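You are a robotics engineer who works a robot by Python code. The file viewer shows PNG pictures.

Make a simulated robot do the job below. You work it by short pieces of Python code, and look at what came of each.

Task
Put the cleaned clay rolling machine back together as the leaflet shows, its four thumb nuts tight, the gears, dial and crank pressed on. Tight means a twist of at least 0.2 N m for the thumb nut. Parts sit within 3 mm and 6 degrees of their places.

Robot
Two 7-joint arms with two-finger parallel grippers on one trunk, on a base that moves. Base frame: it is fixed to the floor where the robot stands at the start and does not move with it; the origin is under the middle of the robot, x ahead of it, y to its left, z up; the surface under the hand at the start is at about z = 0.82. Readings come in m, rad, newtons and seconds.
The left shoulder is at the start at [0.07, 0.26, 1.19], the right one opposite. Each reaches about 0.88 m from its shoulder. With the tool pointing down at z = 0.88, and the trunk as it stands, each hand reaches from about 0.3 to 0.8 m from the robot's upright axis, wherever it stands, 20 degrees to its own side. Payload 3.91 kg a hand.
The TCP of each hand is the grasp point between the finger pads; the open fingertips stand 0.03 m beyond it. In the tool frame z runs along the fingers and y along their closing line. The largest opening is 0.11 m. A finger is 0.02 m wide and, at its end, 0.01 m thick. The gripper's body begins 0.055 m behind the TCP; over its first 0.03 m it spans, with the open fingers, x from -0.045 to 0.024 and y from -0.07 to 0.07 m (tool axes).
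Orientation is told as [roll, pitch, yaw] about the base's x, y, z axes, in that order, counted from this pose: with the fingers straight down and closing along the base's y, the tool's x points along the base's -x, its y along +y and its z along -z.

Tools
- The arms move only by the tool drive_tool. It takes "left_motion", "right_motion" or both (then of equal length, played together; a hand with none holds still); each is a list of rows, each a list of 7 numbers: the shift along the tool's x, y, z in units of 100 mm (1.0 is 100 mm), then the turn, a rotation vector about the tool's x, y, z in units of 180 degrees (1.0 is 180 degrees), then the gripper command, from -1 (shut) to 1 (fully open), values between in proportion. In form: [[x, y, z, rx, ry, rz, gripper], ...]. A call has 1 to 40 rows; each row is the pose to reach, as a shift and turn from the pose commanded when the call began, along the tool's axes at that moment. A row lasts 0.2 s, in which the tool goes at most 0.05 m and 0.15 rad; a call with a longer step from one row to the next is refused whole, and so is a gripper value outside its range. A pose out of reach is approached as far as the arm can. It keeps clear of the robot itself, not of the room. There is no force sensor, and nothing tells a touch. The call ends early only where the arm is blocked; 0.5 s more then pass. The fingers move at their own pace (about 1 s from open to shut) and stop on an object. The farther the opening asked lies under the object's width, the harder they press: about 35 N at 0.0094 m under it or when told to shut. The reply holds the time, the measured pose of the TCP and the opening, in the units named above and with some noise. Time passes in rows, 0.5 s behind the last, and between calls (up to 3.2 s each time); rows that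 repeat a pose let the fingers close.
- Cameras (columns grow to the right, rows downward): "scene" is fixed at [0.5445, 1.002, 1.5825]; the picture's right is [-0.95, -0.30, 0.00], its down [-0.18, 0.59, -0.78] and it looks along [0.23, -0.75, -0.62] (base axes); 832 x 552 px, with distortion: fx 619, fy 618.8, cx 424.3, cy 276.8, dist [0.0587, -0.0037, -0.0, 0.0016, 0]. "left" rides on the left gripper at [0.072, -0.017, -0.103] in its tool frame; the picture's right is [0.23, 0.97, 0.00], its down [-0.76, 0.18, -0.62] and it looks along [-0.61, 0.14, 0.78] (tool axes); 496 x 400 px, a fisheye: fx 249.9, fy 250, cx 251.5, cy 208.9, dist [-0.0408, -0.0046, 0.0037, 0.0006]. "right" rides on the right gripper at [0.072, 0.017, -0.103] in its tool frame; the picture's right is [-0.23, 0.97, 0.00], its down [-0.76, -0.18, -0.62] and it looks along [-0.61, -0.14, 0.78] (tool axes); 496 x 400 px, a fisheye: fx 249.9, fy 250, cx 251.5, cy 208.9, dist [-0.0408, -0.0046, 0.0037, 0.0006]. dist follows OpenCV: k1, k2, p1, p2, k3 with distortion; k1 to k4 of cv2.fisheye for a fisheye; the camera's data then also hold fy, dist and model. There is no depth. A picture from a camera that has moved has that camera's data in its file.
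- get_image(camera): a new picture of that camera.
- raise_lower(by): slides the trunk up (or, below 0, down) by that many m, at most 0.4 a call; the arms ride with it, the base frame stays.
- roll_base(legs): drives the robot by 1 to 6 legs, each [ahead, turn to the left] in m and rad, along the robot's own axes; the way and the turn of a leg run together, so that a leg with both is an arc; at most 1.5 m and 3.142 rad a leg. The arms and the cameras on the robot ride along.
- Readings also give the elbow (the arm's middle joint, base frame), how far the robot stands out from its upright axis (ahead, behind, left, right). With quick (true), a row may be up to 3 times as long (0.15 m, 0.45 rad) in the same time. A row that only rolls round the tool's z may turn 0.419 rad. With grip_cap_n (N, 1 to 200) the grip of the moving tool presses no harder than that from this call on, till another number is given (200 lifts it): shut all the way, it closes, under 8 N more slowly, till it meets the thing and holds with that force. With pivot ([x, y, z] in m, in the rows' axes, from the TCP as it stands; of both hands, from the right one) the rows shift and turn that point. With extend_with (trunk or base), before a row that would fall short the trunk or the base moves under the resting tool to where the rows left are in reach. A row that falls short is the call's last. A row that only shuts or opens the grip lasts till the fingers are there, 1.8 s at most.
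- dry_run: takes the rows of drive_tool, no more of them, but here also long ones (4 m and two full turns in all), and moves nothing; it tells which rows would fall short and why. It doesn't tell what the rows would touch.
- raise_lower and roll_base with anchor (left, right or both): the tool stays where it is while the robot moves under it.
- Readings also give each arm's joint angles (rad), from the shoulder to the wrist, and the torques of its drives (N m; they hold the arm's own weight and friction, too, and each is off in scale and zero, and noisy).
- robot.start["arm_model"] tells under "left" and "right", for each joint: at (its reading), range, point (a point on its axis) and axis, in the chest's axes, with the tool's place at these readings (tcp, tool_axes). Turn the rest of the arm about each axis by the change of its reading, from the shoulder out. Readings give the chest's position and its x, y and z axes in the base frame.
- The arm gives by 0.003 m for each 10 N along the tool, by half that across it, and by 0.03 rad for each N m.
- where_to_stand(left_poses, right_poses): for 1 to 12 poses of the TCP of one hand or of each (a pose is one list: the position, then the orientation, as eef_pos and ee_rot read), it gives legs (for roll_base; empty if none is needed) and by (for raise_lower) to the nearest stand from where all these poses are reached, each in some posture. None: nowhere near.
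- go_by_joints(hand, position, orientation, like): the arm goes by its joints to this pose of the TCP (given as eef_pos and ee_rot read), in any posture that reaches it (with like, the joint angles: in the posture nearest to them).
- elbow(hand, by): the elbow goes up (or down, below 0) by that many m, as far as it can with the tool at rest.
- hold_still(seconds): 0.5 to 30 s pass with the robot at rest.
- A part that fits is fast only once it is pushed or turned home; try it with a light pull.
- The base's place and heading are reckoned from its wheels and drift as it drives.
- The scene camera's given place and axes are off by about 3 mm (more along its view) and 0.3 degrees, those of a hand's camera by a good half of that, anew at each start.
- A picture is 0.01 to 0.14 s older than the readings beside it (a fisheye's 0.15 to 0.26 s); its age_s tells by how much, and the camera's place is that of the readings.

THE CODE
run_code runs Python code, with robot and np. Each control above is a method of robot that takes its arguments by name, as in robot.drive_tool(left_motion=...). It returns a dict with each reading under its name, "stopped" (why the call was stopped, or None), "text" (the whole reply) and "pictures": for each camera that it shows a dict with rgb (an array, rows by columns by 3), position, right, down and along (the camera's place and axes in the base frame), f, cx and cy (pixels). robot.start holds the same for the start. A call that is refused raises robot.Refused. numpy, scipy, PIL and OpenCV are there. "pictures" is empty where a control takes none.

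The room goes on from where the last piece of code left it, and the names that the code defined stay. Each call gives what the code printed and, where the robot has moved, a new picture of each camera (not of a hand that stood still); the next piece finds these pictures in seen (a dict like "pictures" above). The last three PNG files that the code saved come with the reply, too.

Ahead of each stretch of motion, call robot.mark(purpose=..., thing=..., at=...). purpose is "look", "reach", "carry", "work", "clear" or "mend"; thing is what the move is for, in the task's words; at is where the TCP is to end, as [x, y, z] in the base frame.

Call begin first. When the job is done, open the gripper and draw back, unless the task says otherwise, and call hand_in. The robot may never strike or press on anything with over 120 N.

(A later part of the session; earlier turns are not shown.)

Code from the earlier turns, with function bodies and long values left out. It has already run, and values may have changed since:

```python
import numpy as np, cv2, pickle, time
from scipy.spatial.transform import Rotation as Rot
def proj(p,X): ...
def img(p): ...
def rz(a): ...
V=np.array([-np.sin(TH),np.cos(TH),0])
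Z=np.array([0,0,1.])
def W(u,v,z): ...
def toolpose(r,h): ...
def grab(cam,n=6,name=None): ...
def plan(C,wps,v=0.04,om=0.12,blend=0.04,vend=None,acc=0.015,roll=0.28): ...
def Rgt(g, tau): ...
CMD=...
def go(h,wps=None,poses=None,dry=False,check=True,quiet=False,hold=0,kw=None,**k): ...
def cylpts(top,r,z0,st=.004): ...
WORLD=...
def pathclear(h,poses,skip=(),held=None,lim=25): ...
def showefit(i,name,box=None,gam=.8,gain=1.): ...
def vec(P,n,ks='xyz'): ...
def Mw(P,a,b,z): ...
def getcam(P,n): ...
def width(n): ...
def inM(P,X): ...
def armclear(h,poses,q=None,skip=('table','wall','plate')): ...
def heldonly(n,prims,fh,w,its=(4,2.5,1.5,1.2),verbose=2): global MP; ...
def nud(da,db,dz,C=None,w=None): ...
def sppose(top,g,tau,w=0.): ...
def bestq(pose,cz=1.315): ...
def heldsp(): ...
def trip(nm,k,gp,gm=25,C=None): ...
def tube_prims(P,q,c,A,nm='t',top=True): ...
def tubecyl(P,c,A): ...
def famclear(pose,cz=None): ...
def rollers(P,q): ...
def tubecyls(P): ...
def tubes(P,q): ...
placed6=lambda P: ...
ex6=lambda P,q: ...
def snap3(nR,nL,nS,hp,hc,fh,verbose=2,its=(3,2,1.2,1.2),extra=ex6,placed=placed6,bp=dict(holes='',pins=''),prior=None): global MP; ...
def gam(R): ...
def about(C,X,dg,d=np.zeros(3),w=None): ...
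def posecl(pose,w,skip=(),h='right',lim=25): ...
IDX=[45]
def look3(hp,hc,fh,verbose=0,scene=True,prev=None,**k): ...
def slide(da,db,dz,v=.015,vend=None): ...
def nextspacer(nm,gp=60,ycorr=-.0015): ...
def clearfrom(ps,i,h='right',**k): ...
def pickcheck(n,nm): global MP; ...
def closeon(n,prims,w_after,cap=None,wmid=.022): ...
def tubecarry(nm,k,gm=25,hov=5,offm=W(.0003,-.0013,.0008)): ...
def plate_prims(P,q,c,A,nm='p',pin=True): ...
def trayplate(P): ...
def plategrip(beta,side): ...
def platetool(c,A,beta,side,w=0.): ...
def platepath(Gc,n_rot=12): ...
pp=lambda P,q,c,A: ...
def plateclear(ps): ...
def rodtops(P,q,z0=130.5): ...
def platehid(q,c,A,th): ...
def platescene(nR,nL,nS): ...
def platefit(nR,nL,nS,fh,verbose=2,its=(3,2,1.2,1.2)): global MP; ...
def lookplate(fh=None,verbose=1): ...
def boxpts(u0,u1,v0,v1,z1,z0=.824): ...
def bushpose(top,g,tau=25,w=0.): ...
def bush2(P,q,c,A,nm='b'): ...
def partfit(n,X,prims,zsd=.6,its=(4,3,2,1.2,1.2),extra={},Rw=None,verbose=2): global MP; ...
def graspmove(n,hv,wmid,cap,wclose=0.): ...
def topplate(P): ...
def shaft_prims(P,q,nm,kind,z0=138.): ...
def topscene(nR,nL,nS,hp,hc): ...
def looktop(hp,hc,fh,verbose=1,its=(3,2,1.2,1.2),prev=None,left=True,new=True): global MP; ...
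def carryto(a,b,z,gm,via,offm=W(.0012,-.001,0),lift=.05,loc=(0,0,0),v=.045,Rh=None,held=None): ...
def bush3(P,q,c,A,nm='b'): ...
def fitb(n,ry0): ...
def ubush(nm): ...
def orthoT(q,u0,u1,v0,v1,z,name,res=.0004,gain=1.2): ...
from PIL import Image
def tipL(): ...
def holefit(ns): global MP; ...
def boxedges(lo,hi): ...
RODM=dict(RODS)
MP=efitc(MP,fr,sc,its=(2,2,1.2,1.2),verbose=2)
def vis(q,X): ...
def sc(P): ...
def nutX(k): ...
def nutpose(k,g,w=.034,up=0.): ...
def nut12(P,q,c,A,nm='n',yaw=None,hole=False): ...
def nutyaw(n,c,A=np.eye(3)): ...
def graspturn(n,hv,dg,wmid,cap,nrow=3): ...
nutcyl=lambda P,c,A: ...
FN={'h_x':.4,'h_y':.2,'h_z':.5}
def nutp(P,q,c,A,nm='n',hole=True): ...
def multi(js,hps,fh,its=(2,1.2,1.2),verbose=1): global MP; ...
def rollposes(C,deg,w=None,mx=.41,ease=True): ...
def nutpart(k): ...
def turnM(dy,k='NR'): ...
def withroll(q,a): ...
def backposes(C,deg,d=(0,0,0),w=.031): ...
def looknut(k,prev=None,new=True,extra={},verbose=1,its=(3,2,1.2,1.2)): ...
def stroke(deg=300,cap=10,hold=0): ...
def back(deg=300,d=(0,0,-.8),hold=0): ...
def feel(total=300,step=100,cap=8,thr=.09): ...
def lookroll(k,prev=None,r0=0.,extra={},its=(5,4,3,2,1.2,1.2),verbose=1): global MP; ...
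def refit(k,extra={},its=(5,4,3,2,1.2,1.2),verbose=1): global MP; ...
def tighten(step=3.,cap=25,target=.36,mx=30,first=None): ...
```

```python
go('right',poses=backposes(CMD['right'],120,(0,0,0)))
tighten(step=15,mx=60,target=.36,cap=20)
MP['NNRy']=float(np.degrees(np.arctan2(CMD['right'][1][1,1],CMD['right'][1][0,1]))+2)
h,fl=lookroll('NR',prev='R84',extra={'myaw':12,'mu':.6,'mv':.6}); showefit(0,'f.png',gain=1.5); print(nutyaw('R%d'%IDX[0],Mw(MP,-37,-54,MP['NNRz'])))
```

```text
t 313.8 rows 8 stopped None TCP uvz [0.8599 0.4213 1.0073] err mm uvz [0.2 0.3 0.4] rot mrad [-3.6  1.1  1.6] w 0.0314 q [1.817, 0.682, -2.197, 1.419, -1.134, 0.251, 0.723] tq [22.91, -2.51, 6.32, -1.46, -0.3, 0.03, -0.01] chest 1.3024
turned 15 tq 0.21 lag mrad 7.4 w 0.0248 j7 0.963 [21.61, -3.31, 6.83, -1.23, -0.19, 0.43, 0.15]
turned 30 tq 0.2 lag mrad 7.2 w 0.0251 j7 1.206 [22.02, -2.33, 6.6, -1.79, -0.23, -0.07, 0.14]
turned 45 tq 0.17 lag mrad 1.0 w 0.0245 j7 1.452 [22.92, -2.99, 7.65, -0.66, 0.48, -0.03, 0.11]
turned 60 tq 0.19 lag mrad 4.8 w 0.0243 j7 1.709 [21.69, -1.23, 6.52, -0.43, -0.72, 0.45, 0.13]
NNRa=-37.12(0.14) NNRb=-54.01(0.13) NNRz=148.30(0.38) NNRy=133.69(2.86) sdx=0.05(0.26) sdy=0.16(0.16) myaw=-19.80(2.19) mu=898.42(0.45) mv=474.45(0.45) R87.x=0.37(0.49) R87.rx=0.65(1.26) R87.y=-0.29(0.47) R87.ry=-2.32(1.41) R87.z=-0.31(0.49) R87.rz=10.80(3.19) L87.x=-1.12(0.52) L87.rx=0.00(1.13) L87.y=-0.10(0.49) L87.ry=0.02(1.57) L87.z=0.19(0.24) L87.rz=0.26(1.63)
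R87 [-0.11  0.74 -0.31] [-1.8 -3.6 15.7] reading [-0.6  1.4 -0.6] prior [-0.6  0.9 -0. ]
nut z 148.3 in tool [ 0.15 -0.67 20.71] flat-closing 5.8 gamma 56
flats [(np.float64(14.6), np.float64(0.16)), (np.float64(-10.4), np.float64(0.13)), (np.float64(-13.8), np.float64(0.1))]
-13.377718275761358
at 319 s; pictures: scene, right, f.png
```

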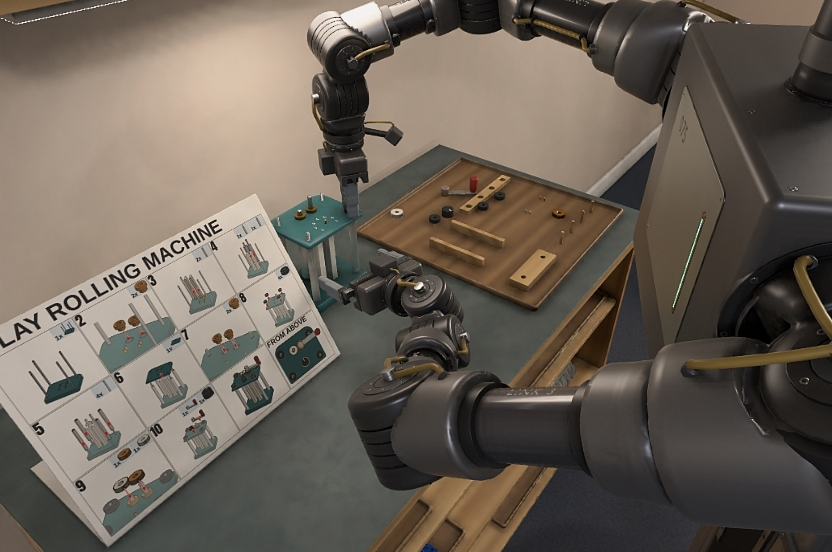

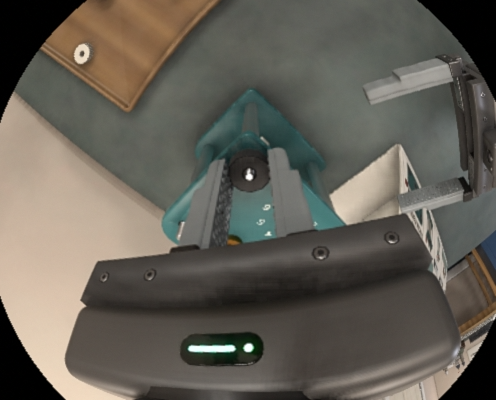

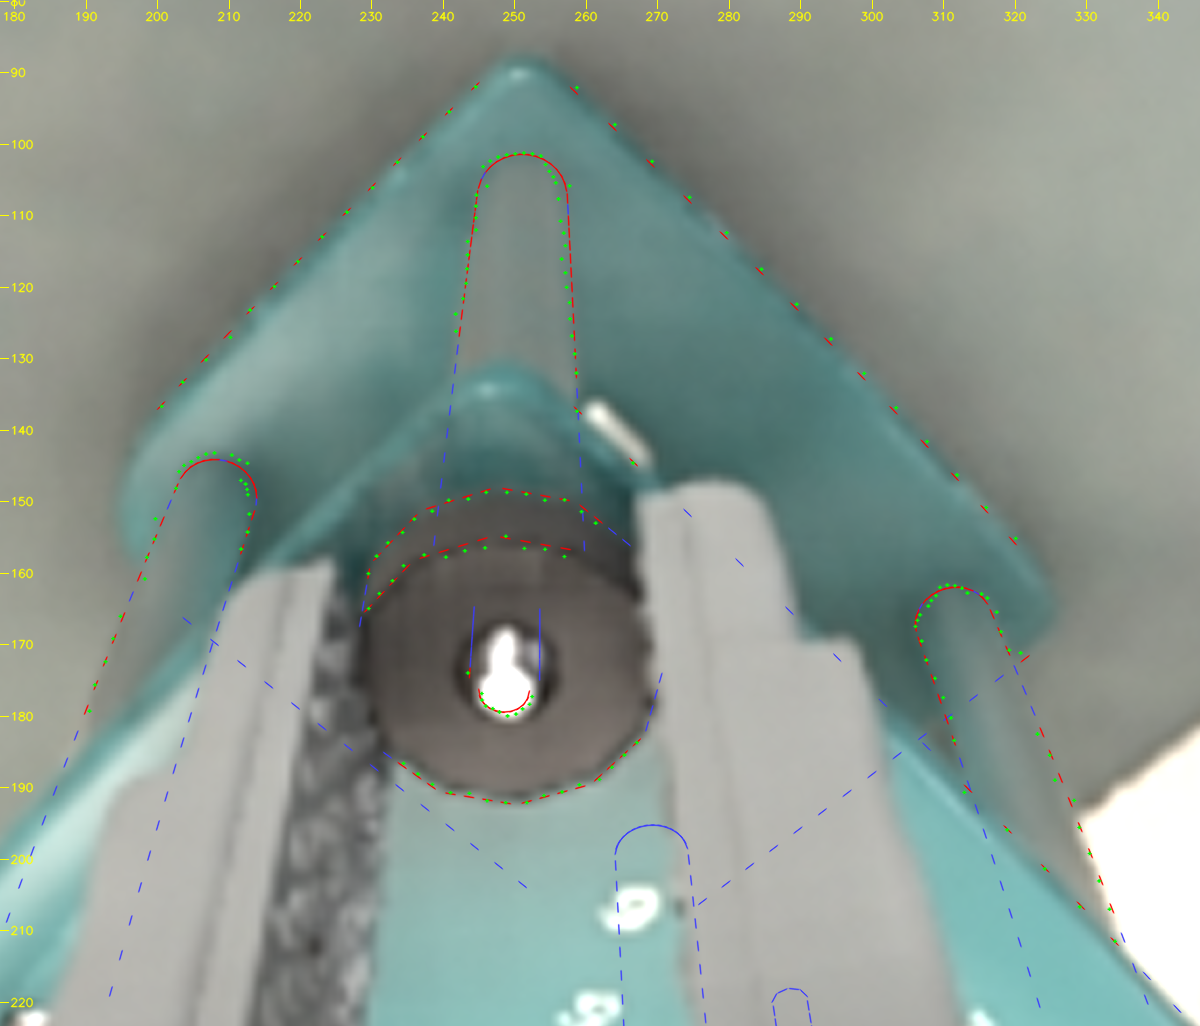

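```python
def slowturn(step=4.,n=3,cap=200,target=.36):
    out=[]
    for i in range(n):
        C=CMD['right']; S=(C[0],C[1],0.)
        ps=[(S[0],S[1]@rz(np.radians(step)*s),0.) for s in (.5,.87,1.)]
        r=go('right',poses=([S] if C[2]>0 else [])+ps,kw=dict(grip_cap_n=cap),quiet=True)
        p,R=toolpose(r,'right'); lag=-Rot.from_matrix(CMD['right'][1].T@R).as_rotvec()[2]; tq=r['right_joint torques'][6]+.059
        print('t',r['time'],'turned',(i+1)*step,'tq',round(tq,2),'lag mrad',round(lag*1e3,1),'w',r['right_gripper_width'],'j7',r['right_joint angles'][6]); out.append(tq)
        if tq>target: break
    return out
slowturn(4,3)
h,fl=lookroll('NR',extra={'myaw':12,'mu':.6,'mv':.6}); showefit(0,'f.png',gain=1.5); print(nutyaw('R%d'%IDX[0],Mw(MP,-37,-54,MP['NNRz'])))
```

```text
t 319.4 turned 4 tq 0.37 lag mrad 11.6 w 0.0241 j7 1.763
NNRa=-37.09(0.14) NNRb=-53.97(0.14) NNRz=148.40(0.40) NNRy=133.41(2.91) sdx=0.03(0.26) sdy=0.11(0.16) myaw=-22.00(2.30) mu=898.27(0.45) mv=474.55(0.45) R88.x=0.59(0.49) R88.rx=1.03(1.28) R88.y=-0.42(0.47) R88.ry=-2.28(1.37) R88.z=0.30(0.49) R88.rz=13.83(3.25) L88.x=-1.41(0.52) L88.rx=-0.37(1.14) L88.y=-0.40(0.49) L88.ry=0.35(1.58) L88.z=0.24(0.24) L88.rz=0.28(1.64)
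R88 [-0.44  0.74  0.09] [ 0.2  0.2 25.8] reading [-0.5  1.3 -0.6] prior [-1.1  0.9 -0.2]
nut z 148.4 in tool [-0.15 -0.71 21.  ] flat-closing 9.0 gamma 52
flats [(np.float64(11.5), np.float64(0.16)), (np.float64(14.7), np.float64(0.18)), (np.float64(12.0), np.float64(0.17))]
12.803786710485554
at 319 s; pictures: scene, right, f.png
```

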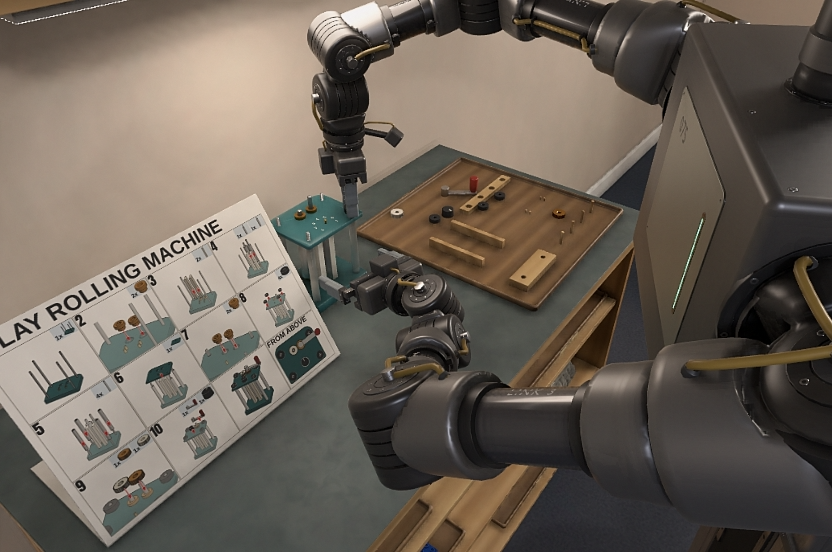

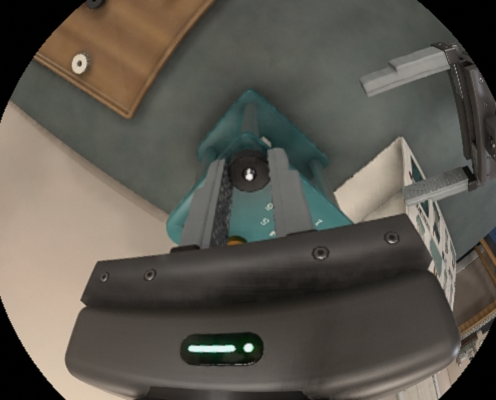

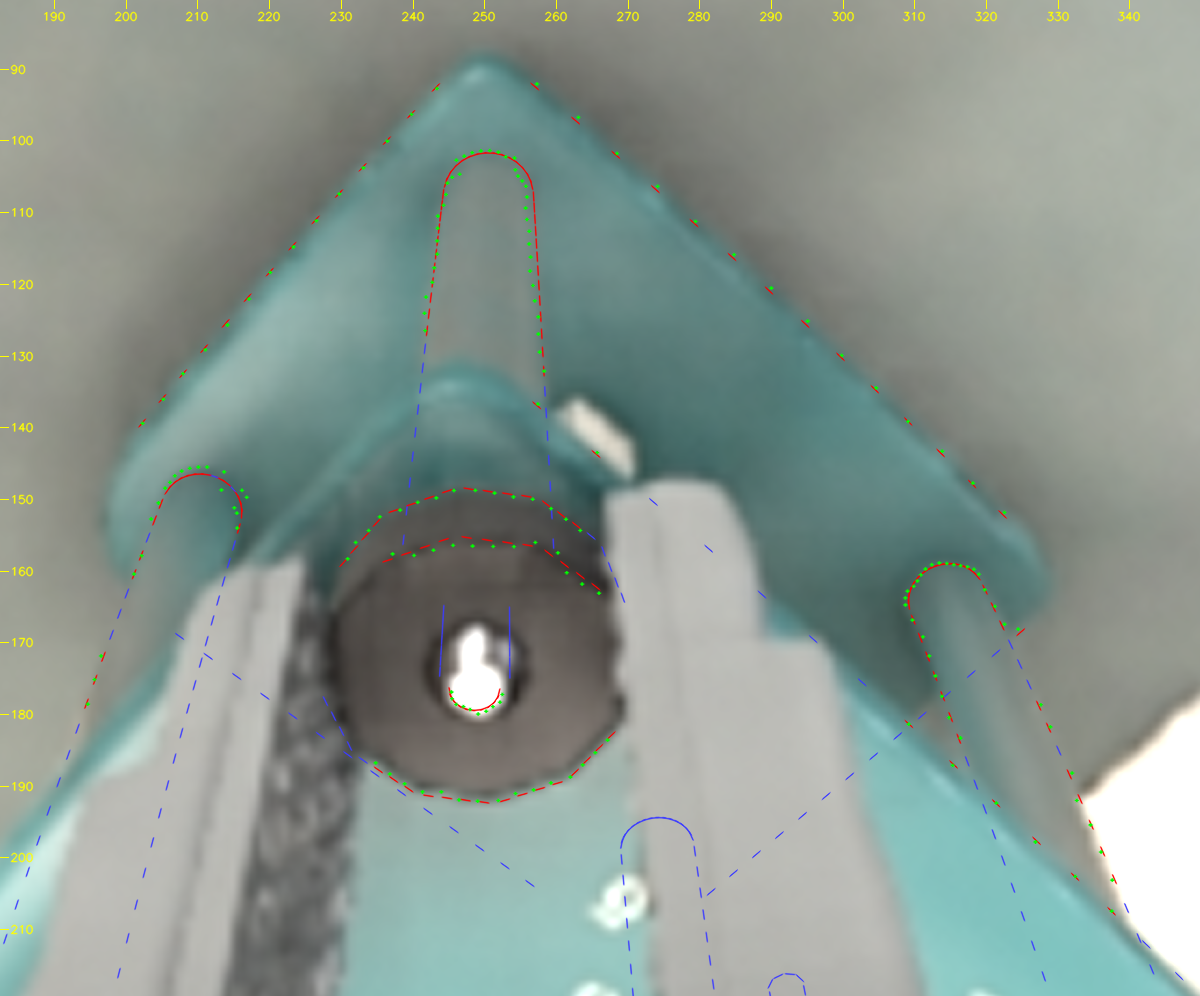

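```python
for j,z in ((78,152.65),(81,151.9),(82,149.2),(83,148.45),(84,148.4),(85,148.4),(86,148.4),(87,148.4),(88,148.4)):
    n='R%d'%j; t_,R_=getcam(MP,n)['T']; y=nutyaw(n,Mw(MP,-37.05,-54.05,z) if j>84 else Mw(MP,-36.7,-54.05,z)); cl=np.degrees(np.arctan2(R_[1,1],R_[0,1])); print(n,'nut',round(y%30,1),'closing',round(cl%30,1),width(n))
ims=[]
for j in (83,84,85,86,87,88):
    q=getcam(MP,'R%d'%j); c=Mw(MP,-37,-54,148.4); g=np.arange(-.016,.016,.0001); X=c+g[None,:,None]*np.array([1,0,0])-g[:,None,None]*np.array([0,1,0]); uv=proj(q,X).astype(np.float32)
    o=cv2.remap(img(q),uv[...,0],uv[...,1],cv2.INTER_CUBIC); ims.append((255*np.clip(o*1.8/255,0,1)**.7).astype(np.uint8))
Image.fromarray(np.concatenate([np.concatenate(ims[:3],1),np.concatenate(ims[3:],1)],0)).save('a.png')
```

```text
flats [(np.float64(8.8), np.float64(0.05)), (np.float64(12.9), np.float64(0.07)), (np.float64(-10.1), np.float64(0.26))]
R78 nut 17.9 closing 16.0 0.0248
flats [(np.float64(-5.7), np.float64(0.22)), (np.float64(-14.8), np.float64(0.05)), (np.float64(-8.8), np.float64(0.12))]
R81 nut 22.6 closing 16.0 0.0305
flats [(np.float64(-5.9), np.float64(0.17)), (np.float64(-10.6), np.float64(0.1)), (np.float64(-7.5), np.float64(0.14))]
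R82 nut 22.4 closing 15.9 0.0307
flats [(np.float64(8.4), np.float64(0.18)), (np.float64(13.1), np.float64(0.08)), (np.float64(10.7), np.float64(0.13))]
R83 nut 10.1 closing 15.7 0.0251
flats [(np.float64(-2.7), np.float64(0.07)), (np.float64(8.0), np.float64(0.1)), (np.float64(6.3), np.float64(0.07))]
R84 nut 5.2 closing 2.6 0.0242
flats [(np.float64(6.8), np.float64(0.06)), (np.float64(13.3), np.float64(0.31)), (np.float64(13.6), np.float64(0.14))]
R85 nut 12.8 closing 7.6 0.0242
flats [(np.float64(9.1), np.float64(0.11)), (np.float64(9.1), np.float64(0.18)), (np.float64(8.1), np.float64(0.06))]
R86 nut 8.9 closing 7.8 0.0243
flats [(np.float64(13.2), np.float64(0.16)), (np.float64(-7.5), np.float64(0.12)), (np.float64(-13.0), np.float64(0.1))]
R87 nut 17.0 closing 7.9 0.0243
flats [(np.float64(11.5), np.float64(0.16)), (np.float64(14.5), np.float64(0.17)), (np.float64(12.2), np.float64(0.18))]
R88 nut 12.7 closing 4.4 0.0241
at 319 s; pictures: a.png
```

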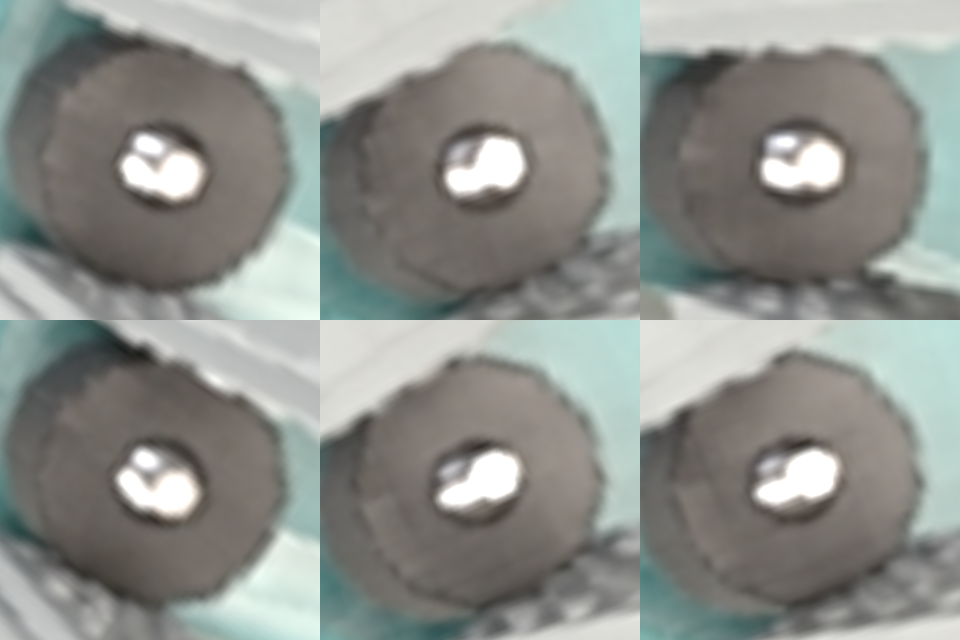

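```python
WORLD['NNR']=cylpts(Mw(MP,-37,-54,148.4),.013,Mw(MP,0,0,136)[2])
MP['NNRy']=13.; MP['NNRz']=148.4
NY={}
for k,ns in (('1',['P10','P10c']),('2',['P10','P10c']),('4',['P4','P5'])):
    ys=[]
    for n in ns:
        try:
            c=partfit(n,nutX(k),nutp,zsd=1.,its=(5,3,2,1.2),verbose=0); y=nutyaw(n,c); ys.append(y)
        except Exception as e: print(k,n,e)
    NY[k]=np.degrees(np.angle(np.mean(np.exp(1j*np.radians(12*np.array(ys))))))/12; print(k,ys,NY[k])
def closing(g): R=Rgt(g,0); return np.degrees(np.arctan2(R[1,1],R[0,1]))
for k in NY:
    g0=(NY[k]-closing(0))%30
    for g in np.arange(g0+90,300,30): print(k,round(g),posecl(nutpose(k,g),.033,skip=('nut'+k,'table'),lim=12))
```

```text
[0.7838 0.0013 0.837 ] [28.0835 84.5616 34.6289]
flats [(np.float64(-0.2), np.float64(0.15)), (np.float64(-0.1), np.float64(0.18)), (np.float64(0.2), np.float64(0.22))]
[0.782  0.0005 0.8368] [ 9.0789 87.3458 22.2394]
flats [(np.float64(-0.1), np.float64(0.09)), (np.float64(-1.2), np.float64(0.19)), (np.float64(1.2), np.float64(0.18))]
1 [np.float64(-0.018013348012536488), np.float64(-0.031970322455638904)] -0.024991835234087694
[0.7909 0.0626 0.8362] [50.4214 26.9943 35.2693]
flats [(np.float64(7.2), np.float64(0.2)), (np.float64(9.3), np.float64(0.25)), (np.float64(4.2), np.float64(0.26))]
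[0.7895 0.0617 0.8354] [42.1483 35.3304 23.3312]
flats [(np.float64(6.5), np.float64(0.23)), (np.float64(6.8), np.float64(0.11)), (np.float64(4.6), np.float64(0.12))]
2 [np.float64(6.848198038507593), np.float64(6.074456759452033)] 6.461327398979813
[0.8486 0.1703 0.8372] [ 38.2926 -67.7853  14.0434]
flats [(np.float64(2.7), np.float64(0.15)), (np.float64(2.4), np.float64(0.17)), (np.float64(2.5), np.float64(0.04))]
[0.8485 0.1709 0.8372] [ 37.3032 -65.7608  11.0032]
flats [(np.float64(3.4), np.float64(0.12)), (np.float64(2.7), np.float64(0.19)), (np.float64(-5.0), np.float64(0.08))]
4 [np.float64(2.5633535742889886), np.float64(1.6874258537369327)] 2.1253897140129605
1 109 {'bar4': (-3.6, 'finger')}
1 139 {'bar4': (-3.6, 'finger')}
1 169 {'bar4': (3.5, 'finger')}
1 199 {'bar4': (0.6, 'finger')}
1 229 {'bar4': (-3.6, 'finger')}
1 259 {'bar4': (-3.6, 'finger')}
1 289 {'bar4': (-3.6, 'finger')}
2 115 {'bar4': (-3.6, 'finger')}
2 145 {'bar4': (-3.6, 'finger')}
2 175 {'bar4': (-0.8, 'finger')}
2 205 {'bar4': (-3.6, 'finger')}
2 235 {'bar4': (-3.6, 'finger')}
2 265 {'bar4': (-3.6, 'finger')}
2 295 {'bar4': (-3.6, 'finger')}
4 111 {'bars': (9.5, 'finger')}
4 141 {'dial': (2.3, 'finger')}
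4 171 {'dial': (-0.3, 'finger')}
4 201 {'dial': (0.0, 'finger')}
4 231 {'dial': (11.5, 'finger')}
4 261 {'bars': (11.1, 'finger')}
4 291 {'bars': (10.5, 'finger')}
at 319 s; pictures: none, as the robot has not moved
```

```python
def tonut(k,g,rise=.022,via1=(-0,-.08)):
    C=CMD['right']; O=(C[0],C[1],.033); H=nutpose(k,g,w=.033,up=.0125); dg=(g-gam(C[1]))%360
    Rk=lambda s:rz(np.radians(dg*s))@C[1]
    p1=C[0]+Z*rise; p2=p1+W(via1[0],via1[1],.004); p3=H[0]+Z*.04+V*.015
    wps=[(p1,Rk(0.0),.033),(p2,Rk(.3),.033),((p2+p3)/2+Z*.015,Rk(.62),.033),(p3,Rk(.95),.033),H]
    ps=[O]+plan(O,wps,v=.045,om=.145,blend=[.008,.05,.05,.03],slow=(.015,.01))
    print(len(ps),round(dg),pathclear('right',ps),armclear('right',ps)); return ps
g4=(NY['4']-closing(0))%30+210; ps=tonut('4',g4)
robot.mark(purpose='reach',thing='thumb nut',at=nutpose('4',g4)[0].round(4).tolist())
go('right',poses=ps,hold=2)
def seenut(n,k):
    grab('right',5,n); c=partfit(n,nutX(k),nutp,zsd=1.,its=(6,4,3,2),verbose=0); MP['nyaw']=nutyaw(n,c)
    c=partfit(n,c,nut12,zsd=1.,extra={'nyaw':5},its=(2,1.5,1.2,1.2),verbose=1); t_,R_=getcam(MP,n)['T']; fl=(MP['nyaw']-np.degrees(np.arctan2(R_[1,1],R_[0,1]))+15)%30-15; print('flat-closing',fl)
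    showefit(0,'f.png',(190,110,330,230),gain=1.5); return c,fl
c,fl=seenut('P11','4')
```

```text
27 179 {'NR': (12.9, 'finger', 0), 'TNR': (13.9, 'finger', 0), 'top': (3.2, 'finger', 0), 'NNR': (3.9, 'finger', 1), 'nut4': (6.2, 'finger', 26), 'dial': (11.5, 'finger', 26), 'bars': (13.0, 'finger', 26), 'table': (21.9, 'finger', 26)} {'shelf': (45.7, 1, 7), 'qend': [1.66, 1.0, -2.57, 1.24, -0.69, 0.31, -1.66], 'ikerr': np.float64(0.0001)}
t 325.8 rows 29 stopped None TCP uvz [0.848  0.1701 0.8714] err mm uvz [-1.1  0.3 -1. ] rot mrad [0.3 3.6 0.9] w 0.0335 q [1.496, 1.079, -2.169, 1.192, -0.932, 0.201, -1.829] tq [16.56, 1.15, 5.26, -1.36, -0.19, 0.12, -0.02] chest 1.3018
[0.8475 0.1696 0.8369] [-1.1019  0.2203 35.383 ]
flats [(np.float64(1.7), np.float64(0.15)), (np.float64(2.0), np.float64(0.17)), (np.float64(1.1), np.float64(0.18))]
Xx=-0.19(0.31) Xy=-0.17(0.14) Xz=-0.46(0.63) nyaw=2.32(2.01)
[0.8474 0.1694 0.8365] [-1.3535  0.2689 35.844 ]
flat-closing 0.18871537725077303
at 326 s; pictures: scene, right, f.png
```

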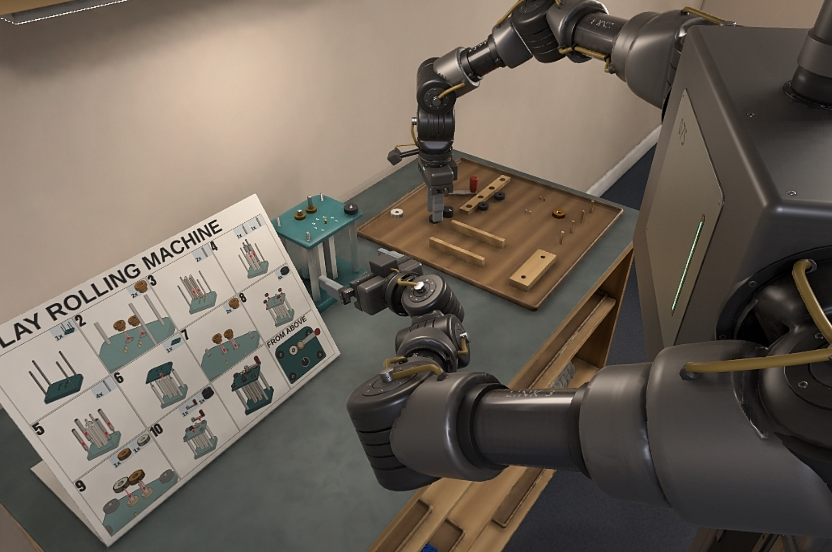

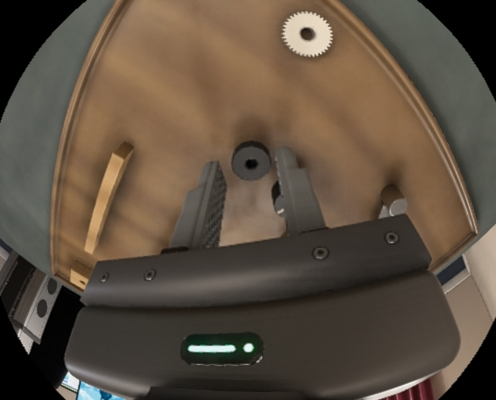

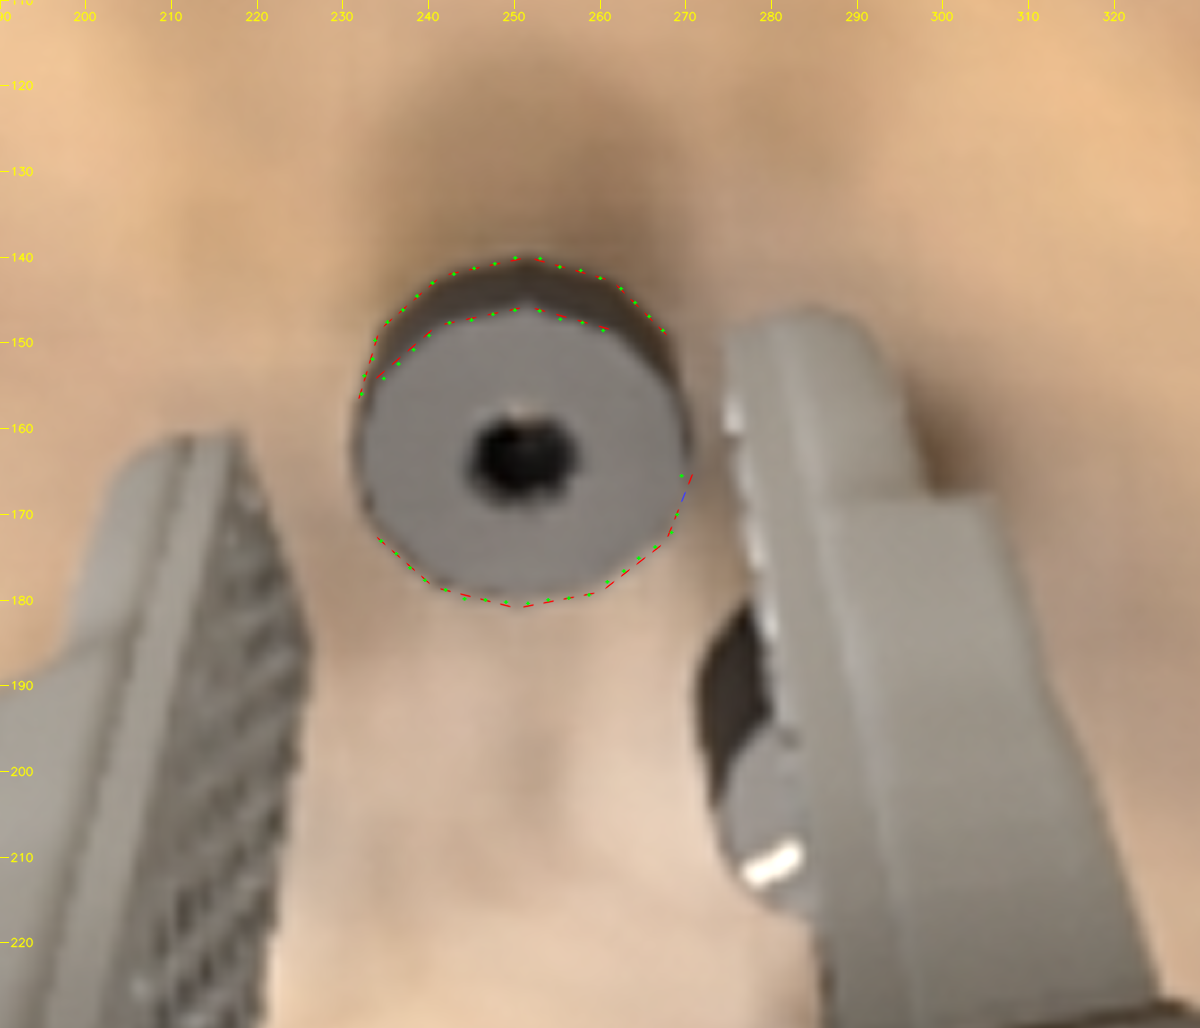

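```python
NT=np.array([-.9,-.6,22.5])*1e-3
graspturn('P11',NT,0.,.030,10)
c,A=heldonly('P11c',nut12,{'h_x':1.5,'h_y':1,'h_z':.8,'nyaw':5},width('P11c'),verbose=1); print(vec(MP,'h_')*1e3)
MP['h_x']+=.4; MP['h_z']-=.8
del WORLD['nut4']
hv=vec(MP,'h_'); held=(hv+np.array([0,0,.001]),hv+np.array([0,0,.002]),.0125)
for g in (285,295):
    ps=carryto(37,54,166.5,g,via=[((-60,-210,8),.5),((-25,-70,12),.9),((-3,-12,5),1.)],held=held,offm=W(.0015,.0003,0))
go('right',poses=ps,dry=True); famclear(ps[-1])
```

```text
move [  0.3  -0.9 -13.3] turn 0.0
t 327.7 rows 5 stopped None TCP uvz [0.8496 0.1688 0.8606] err mm uvz [ 0.1 -0.1  1.5] rot mrad [-4.5  2.4 -4.1] w 0.0247 q [1.457, 1.061, -2.168, 1.161, -0.902, 0.202, -1.829] tq [17.21, 1.72, 4.75, -1.67, -0.24, 0.12, -0.12] chest 1.3018
h_x=-0.77(0.30) h_y=-0.74(0.17) h_z=22.75(0.56) nyaw=1.64(2.17)
[0.8473 0.1696 0.8362] [0. 0.]
[-0.7662 -0.7386 22.7479]
15 {'table': (5.1, 'held', 0), 'bars': (24.6, 'finger', 0), 'dial': (13.4, 'finger', 0), 'NNR': (23.3, 'held', 9), 'rL': (-0.9, 'held', 10), 'U2': (21.9, 'held', 10), 'rS': (8.8, 'held', 11), 'U1': (18.3, 'held', 12), 'top': (16.0, 'held', 14), 'FL': (1.5, 'held', 14), 'TFL': (24.3, 'held', 14)} {'shelf': (34.0, 1, 9), 'qend': [1.69, 0.2, -2.39, 0.58, -1.17, 0.71, -2.48], 'ikerr': np.float64(0.0)}
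15 {'table': (5.1, 'held', 0), 'bars': (24.6, 'finger', 0), 'dial': (13.4, 'finger', 0), 'NNR': (23.3, 'held', 9), 'rL': (-0.9, 'held', 10), 'U2': (21.9, 'held', 10), 'rS': (8.8, 'held', 11), 'U1': (18.3, 'held', 12), 'top': (16.0, 'held', 14), 'FL': (1.5, 'held', 14), 'TFL': (24.3, 'held', 14)} {'shelf': (34.6, 1, 9), 'qend': [1.69, 0.2, -2.4, 0.61, -1.15, 0.72, -2.63], 'ikerr': np.float64(0.0)}
15 rows: every row is in reach
[ 1.77  0.22 -2.57  0.79 -0.93  0.78 -2.4 ] 60 1 [0.884 0.55  1.271]
[ 1.77  0.22 -2.57  0.79 -0.93  0.78 -2.4 ] 60 1 [0.884 0.55  1.271]
[ 1.69  0.2  -2.36  0.59 -1.19  0.69 -2.66] 53 1 [0.895 0.559 1.276]
[ 1.62  0.14 -2.3   0.36 -1.33  0.68 -2.85] 51 1 [0.902 0.565 1.276]
[ 1.62  0.14 -2.3   0.36 -1.33  0.68 -2.85] 51 1 [0.902 0.565 1.276]
[ 1.62  0.14 -2.29  0.36 -1.33  0.68 -2.85] 51 1 [0.902 0.565 1.276]
[ 1.62  0.15 -2.29  0.38 -1.33  0.68 -2.84] 51 1 [0.902 0.565 1.276]
at 328 s; pictures: scene, right
```

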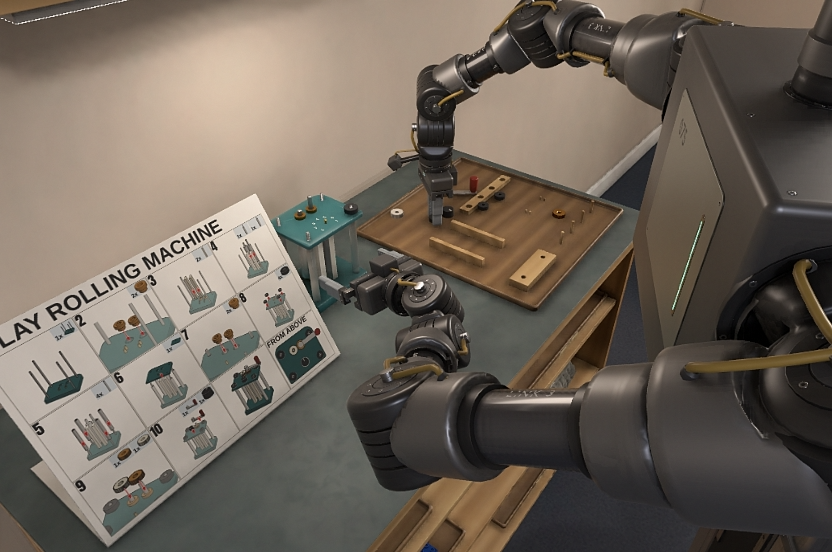

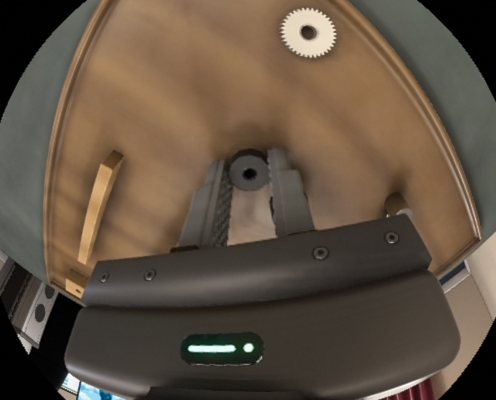

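```python
ps=carryto(37,54,166,295,via=[((-62,-210,8),.5),((-58,-40,7),.92),((-10,-2,4),1.)],held=held,offm=W(.0015,.0003,0))
robot.mark(purpose='carry',thing='thumb nut',at=(ps[-1][0]-Z*.014).round(4).tolist())
go('right',poses=ps,hold=2)
c,A=looktop(nut12,nutcyl,FN,prev='R77',its=(5,4,3,2,1.2,1.2),verbose=2); showefit(0,'f.png',gain=1.3); showefit(2,'g.png',(255,170,370,260))
```

```text
15 {'table': (5.2, 'held', 0), 'bars': (24.7, 'finger', 0), 'dial': (13.4, 'finger', 0), 'NNR': (10.5, 'held', 9), 'NR': (10.3, 'held', 9), 'top': (15.5, 'held', 14), 'pin': (14.1, 'held', 10), 'rS': (18.1, 'finger', 11), 'U1': (22.4, 'held', 12), 'FL': (1.0, 'held', 14), 'TFL': (23.8, 'held', 14)} {'shelf': (42.0, 1, 7), 'qend': [1.69, 0.2, -2.4, 0.61, -1.15, 0.72, -2.63], 'ikerr': np.float64(0.0)}
t 331.4 rows 17 stopped None TCP uvz [0.9345 0.5284 1.0257] err mm uvz [-1.   0.3  0.2] rot mrad [-1.6  0.1 -5.3] w 0.0247 q [1.682, 0.19, -2.379, 0.569, -1.19, 0.709, -2.66] tq [27.88, -0.36, 2.41, -3.85, -0.37, 0.11, 0.0] chest 1.3018
h_x=-0.68(0.19) h_y=-0.65(0.11) h_z=22.23(0.34) R89.x=2.14(0.19) R89.rx=0.78(1.37) R89.y=0.55(0.20) R89.ry=1.38(1.35) R89.z=0.23(0.22) R89.rz=0.15(1.46) sdx=-0.05(0.07) sdy=0.17(0.08) L89.x=-0.38(0.29) L89.rx=-0.40(1.14) L89.y=0.06(0.19) L89.ry=0.67(1.55) L89.z=-0.24(0.24) L89.rz=0.51(1.43)
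   tipNL:10/-0.60/0.60 eN:2/-0.62/0.62 eF:3/-0.44/0.44 eL:6/0.93/0.93 TFLbody:22/0.18/0.27 TFLbot:12/0.52/0.96 TNLbody:24/0.20/0.23 TNLbot:15/-0.27/0.27 thrNL:14/-0.08/0.19 peN:17/0.11/0.13 peF:6/-0.03/0.04 peL:6/0.83/0.83 ppf:4/0.48/0.48 pps:8/0.06/0.10 ppt:4/0.43/0.43 U1top:6/0.33/0.33 U1fl:1/0.50/0.50 NNRb4:4/-0.03/0.11 NNRt5:3/-0.31/0.31 NNRb5:4/-0.06/0.16 NNRt6:4/-0.38/0.38 NNRb6:4/-0.07/0.11 NNRb7:4/0.15/0.15 NNRt9:1/0.07/0.07 nt0:4/0.17/0.17 nt1:2/-0.23/0.24 nb3:3/-0.14/0.14 nt4:4/0.24/0.24 nb4:4/0.21/0.21 nt5:4/0.41/0.41 nb5:4/0.30/0.30 nt6:4/0.59/0.59 nb6:4/0.13/0.20 nb7:3/0.06/0.14 nt9:2/0.44/0.44 nt10:4/0.53/0.53 nt11:4/0.45/0.45
   tipNL:3/-0.20/0.20 eN:14/-0.23/0.23 eR:7/-0.18/0.20 TNLbody:39/-0.20/0.25 TNLbot:8/-0.11/0.15 TFRbody:40/0.42/0.42 TFRbot:8/-0.23/0.23 TNRbody:38/0.53/0.59 TNRbot:9/-0.04/0.17 thrNL:7/0.31/0.73 Lshaft:2/-0.18/0.18 peN:16/0.05/0.24 peL:18/0.17/0.17 NNRutop:11/-0.22/0.22 nutop:1/-0.73/0.73
   TFLbody:3/0.05/0.09 TNLbody:15/0.04/0.16 TNRbody:31/-0.05/0.43 TNRbot:3/-0.40/0.40 thrNL:14/-0.11/0.53 thrFR:14/0.85/0.85 thrFL:12/-0.01/0.14 Sshaft:14/-0.01/0.24 Stip:7/-0.02/0.19 Lshaft:14/0.09/0.27 Ltip:7/0.62/0.62 peN:18/0.01/0.06 peF:7/0.07/0.07 peL:14/0.53/0.53 U1top:8/-0.28/0.28 U1fl:13/0.03/0.07 U2top:9/-0.14/0.14 U2fl:13/-0.16/0.16 NNRtop:12/0.12/0.15 NNRbot:10/0.10/0.15 ntop:5/0.25/0.25 nbot:5/0.10/0.12
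held at [ 36.22  55.32 165.91] tilt [0.9 1.5]
R89 [0.57 1.92 0.18] [-1.5  0.9 -3.6] reading [-1.   0.3  0.2] prior [-1.3  0.7 -0. ]
at 331 s; pictures: scene, right, f.png, g.png
```

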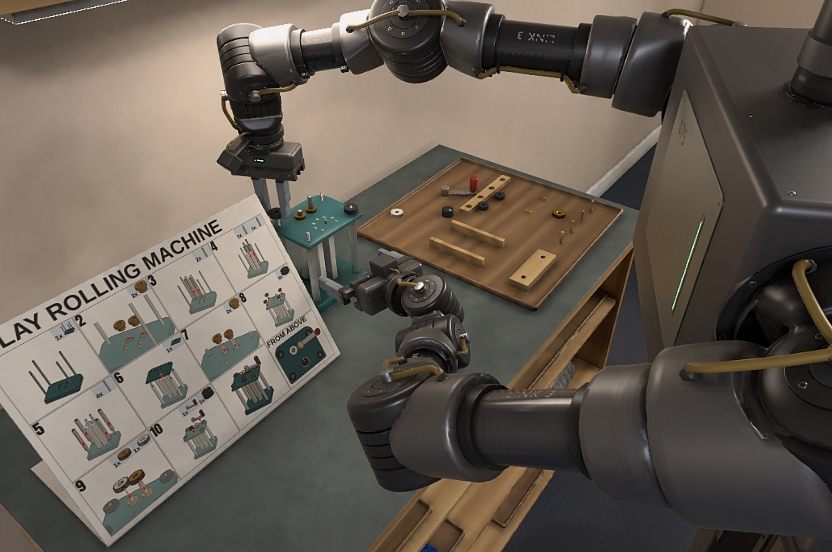

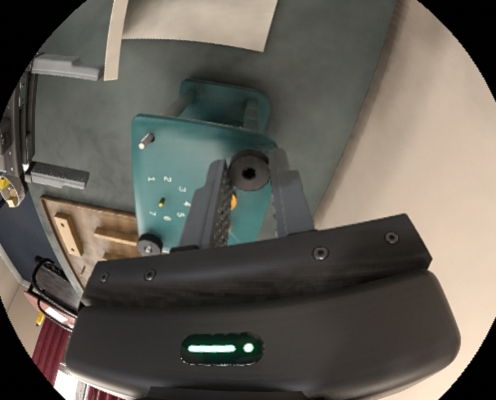

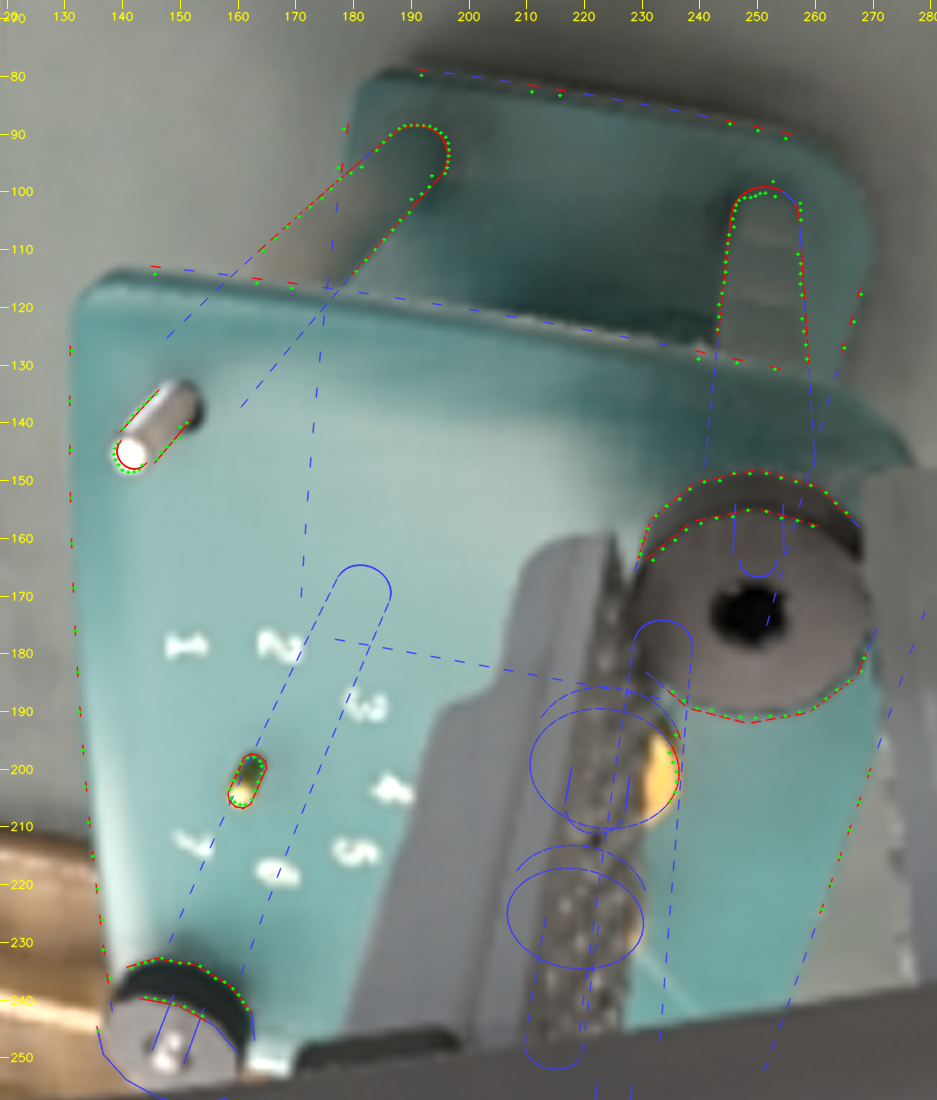

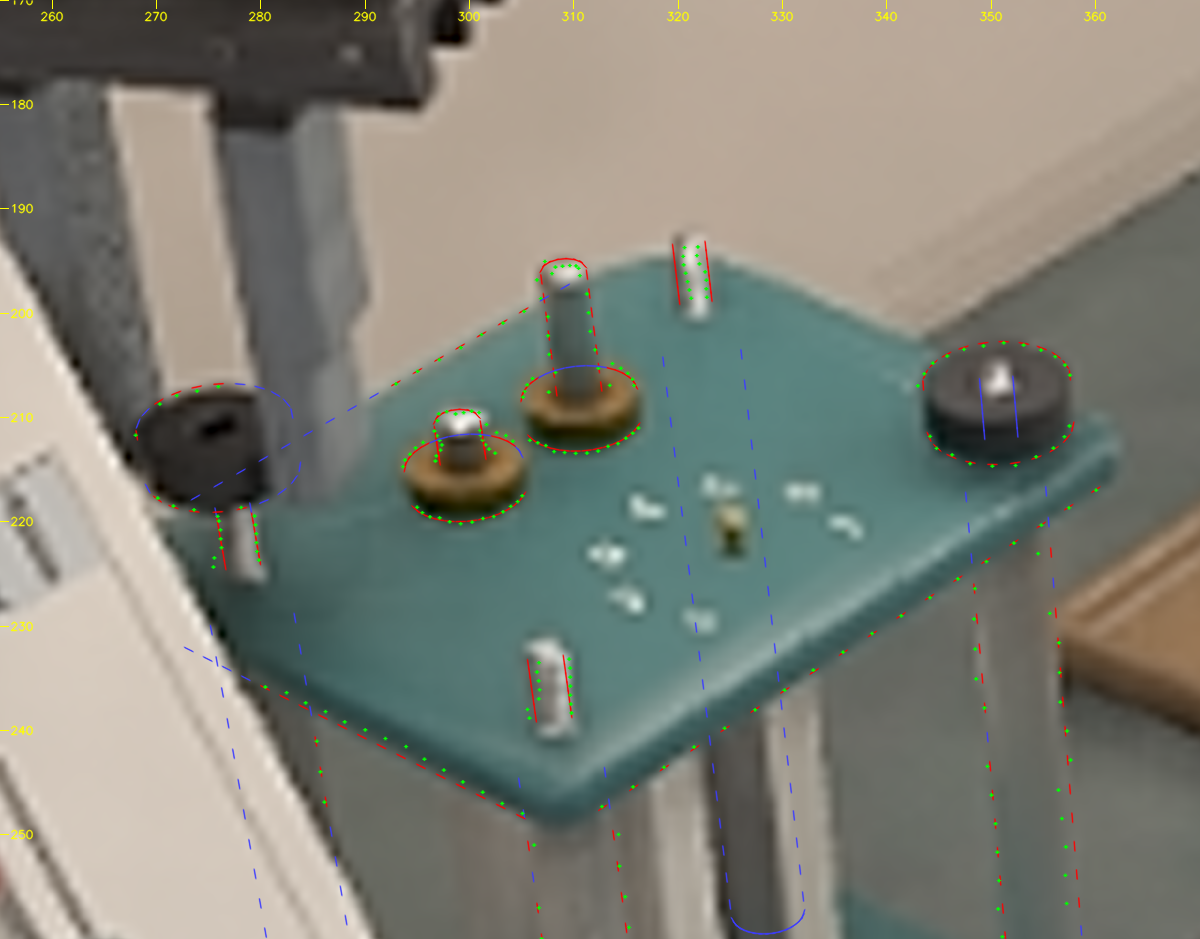

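```python
def onrod(k,c,ztop):
    m=inM(MP,c); da,db=RODM[k][0]-m[0],RODM[k][1]-m[1]; dz=ztop-m[2]; z1=max(dz,min(-.5,164.3-m[2]))
    ps=[nud(da*.7,db*.7,z1*.5),nud(da,db,z1)]+[nud(da,db,z1+(dz-z1)*s) for s in (.5,1.)]
    go('right',poses=ps,hold=2); return looktop(nut12,nutcyl,FN)
c,A=onrod('FL',c,160.3); showefit(0,'f.png',(210,120,290,200),gain=1.8)
```

```text
t 332.6 rows 6 stopped None TCP uvz [0.9365 0.5281 1.0195] err mm uvz [ 0.3  1.3 -0.4] rot mrad [-1.6  0.1 -5.3] w 0.0247 q [1.672, 0.192, -2.382, 0.565, -1.178, 0.707, -2.658] tq [27.95, -0.63, 2.36, -4.11, -0.31, 0.09, -0.07] chest 1.3018
h_x=-0.84(0.21) h_y=-0.62(0.12) h_z=22.50(0.34) R90.x=0.80(0.18) R90.rx=0.90(1.33) R90.y=-0.25(0.18) R90.ry=1.95(1.33) R90.z=0.53(0.22) R90.rz=0.45(1.46) sdx=-0.04(0.07) sdy=0.18(0.08) L90.x=-1.39(0.28) L90.rx=0.23(1.13) L90.y=-0.31(0.19) L90.ry=0.39(1.55) L90.z=-0.16(0.23) L90.rz=0.13(1.41)
held at [ 37.16  53.34 160.33] tilt [2.3 1.8]
R90 [0.65 1.4  0.49] [-1.7  2.3 -4.5] reading [ 0.3  1.3 -0.4] prior [-0.2  1.4 -0. ]
at 333 s; pictures: scene, right, f.png
```

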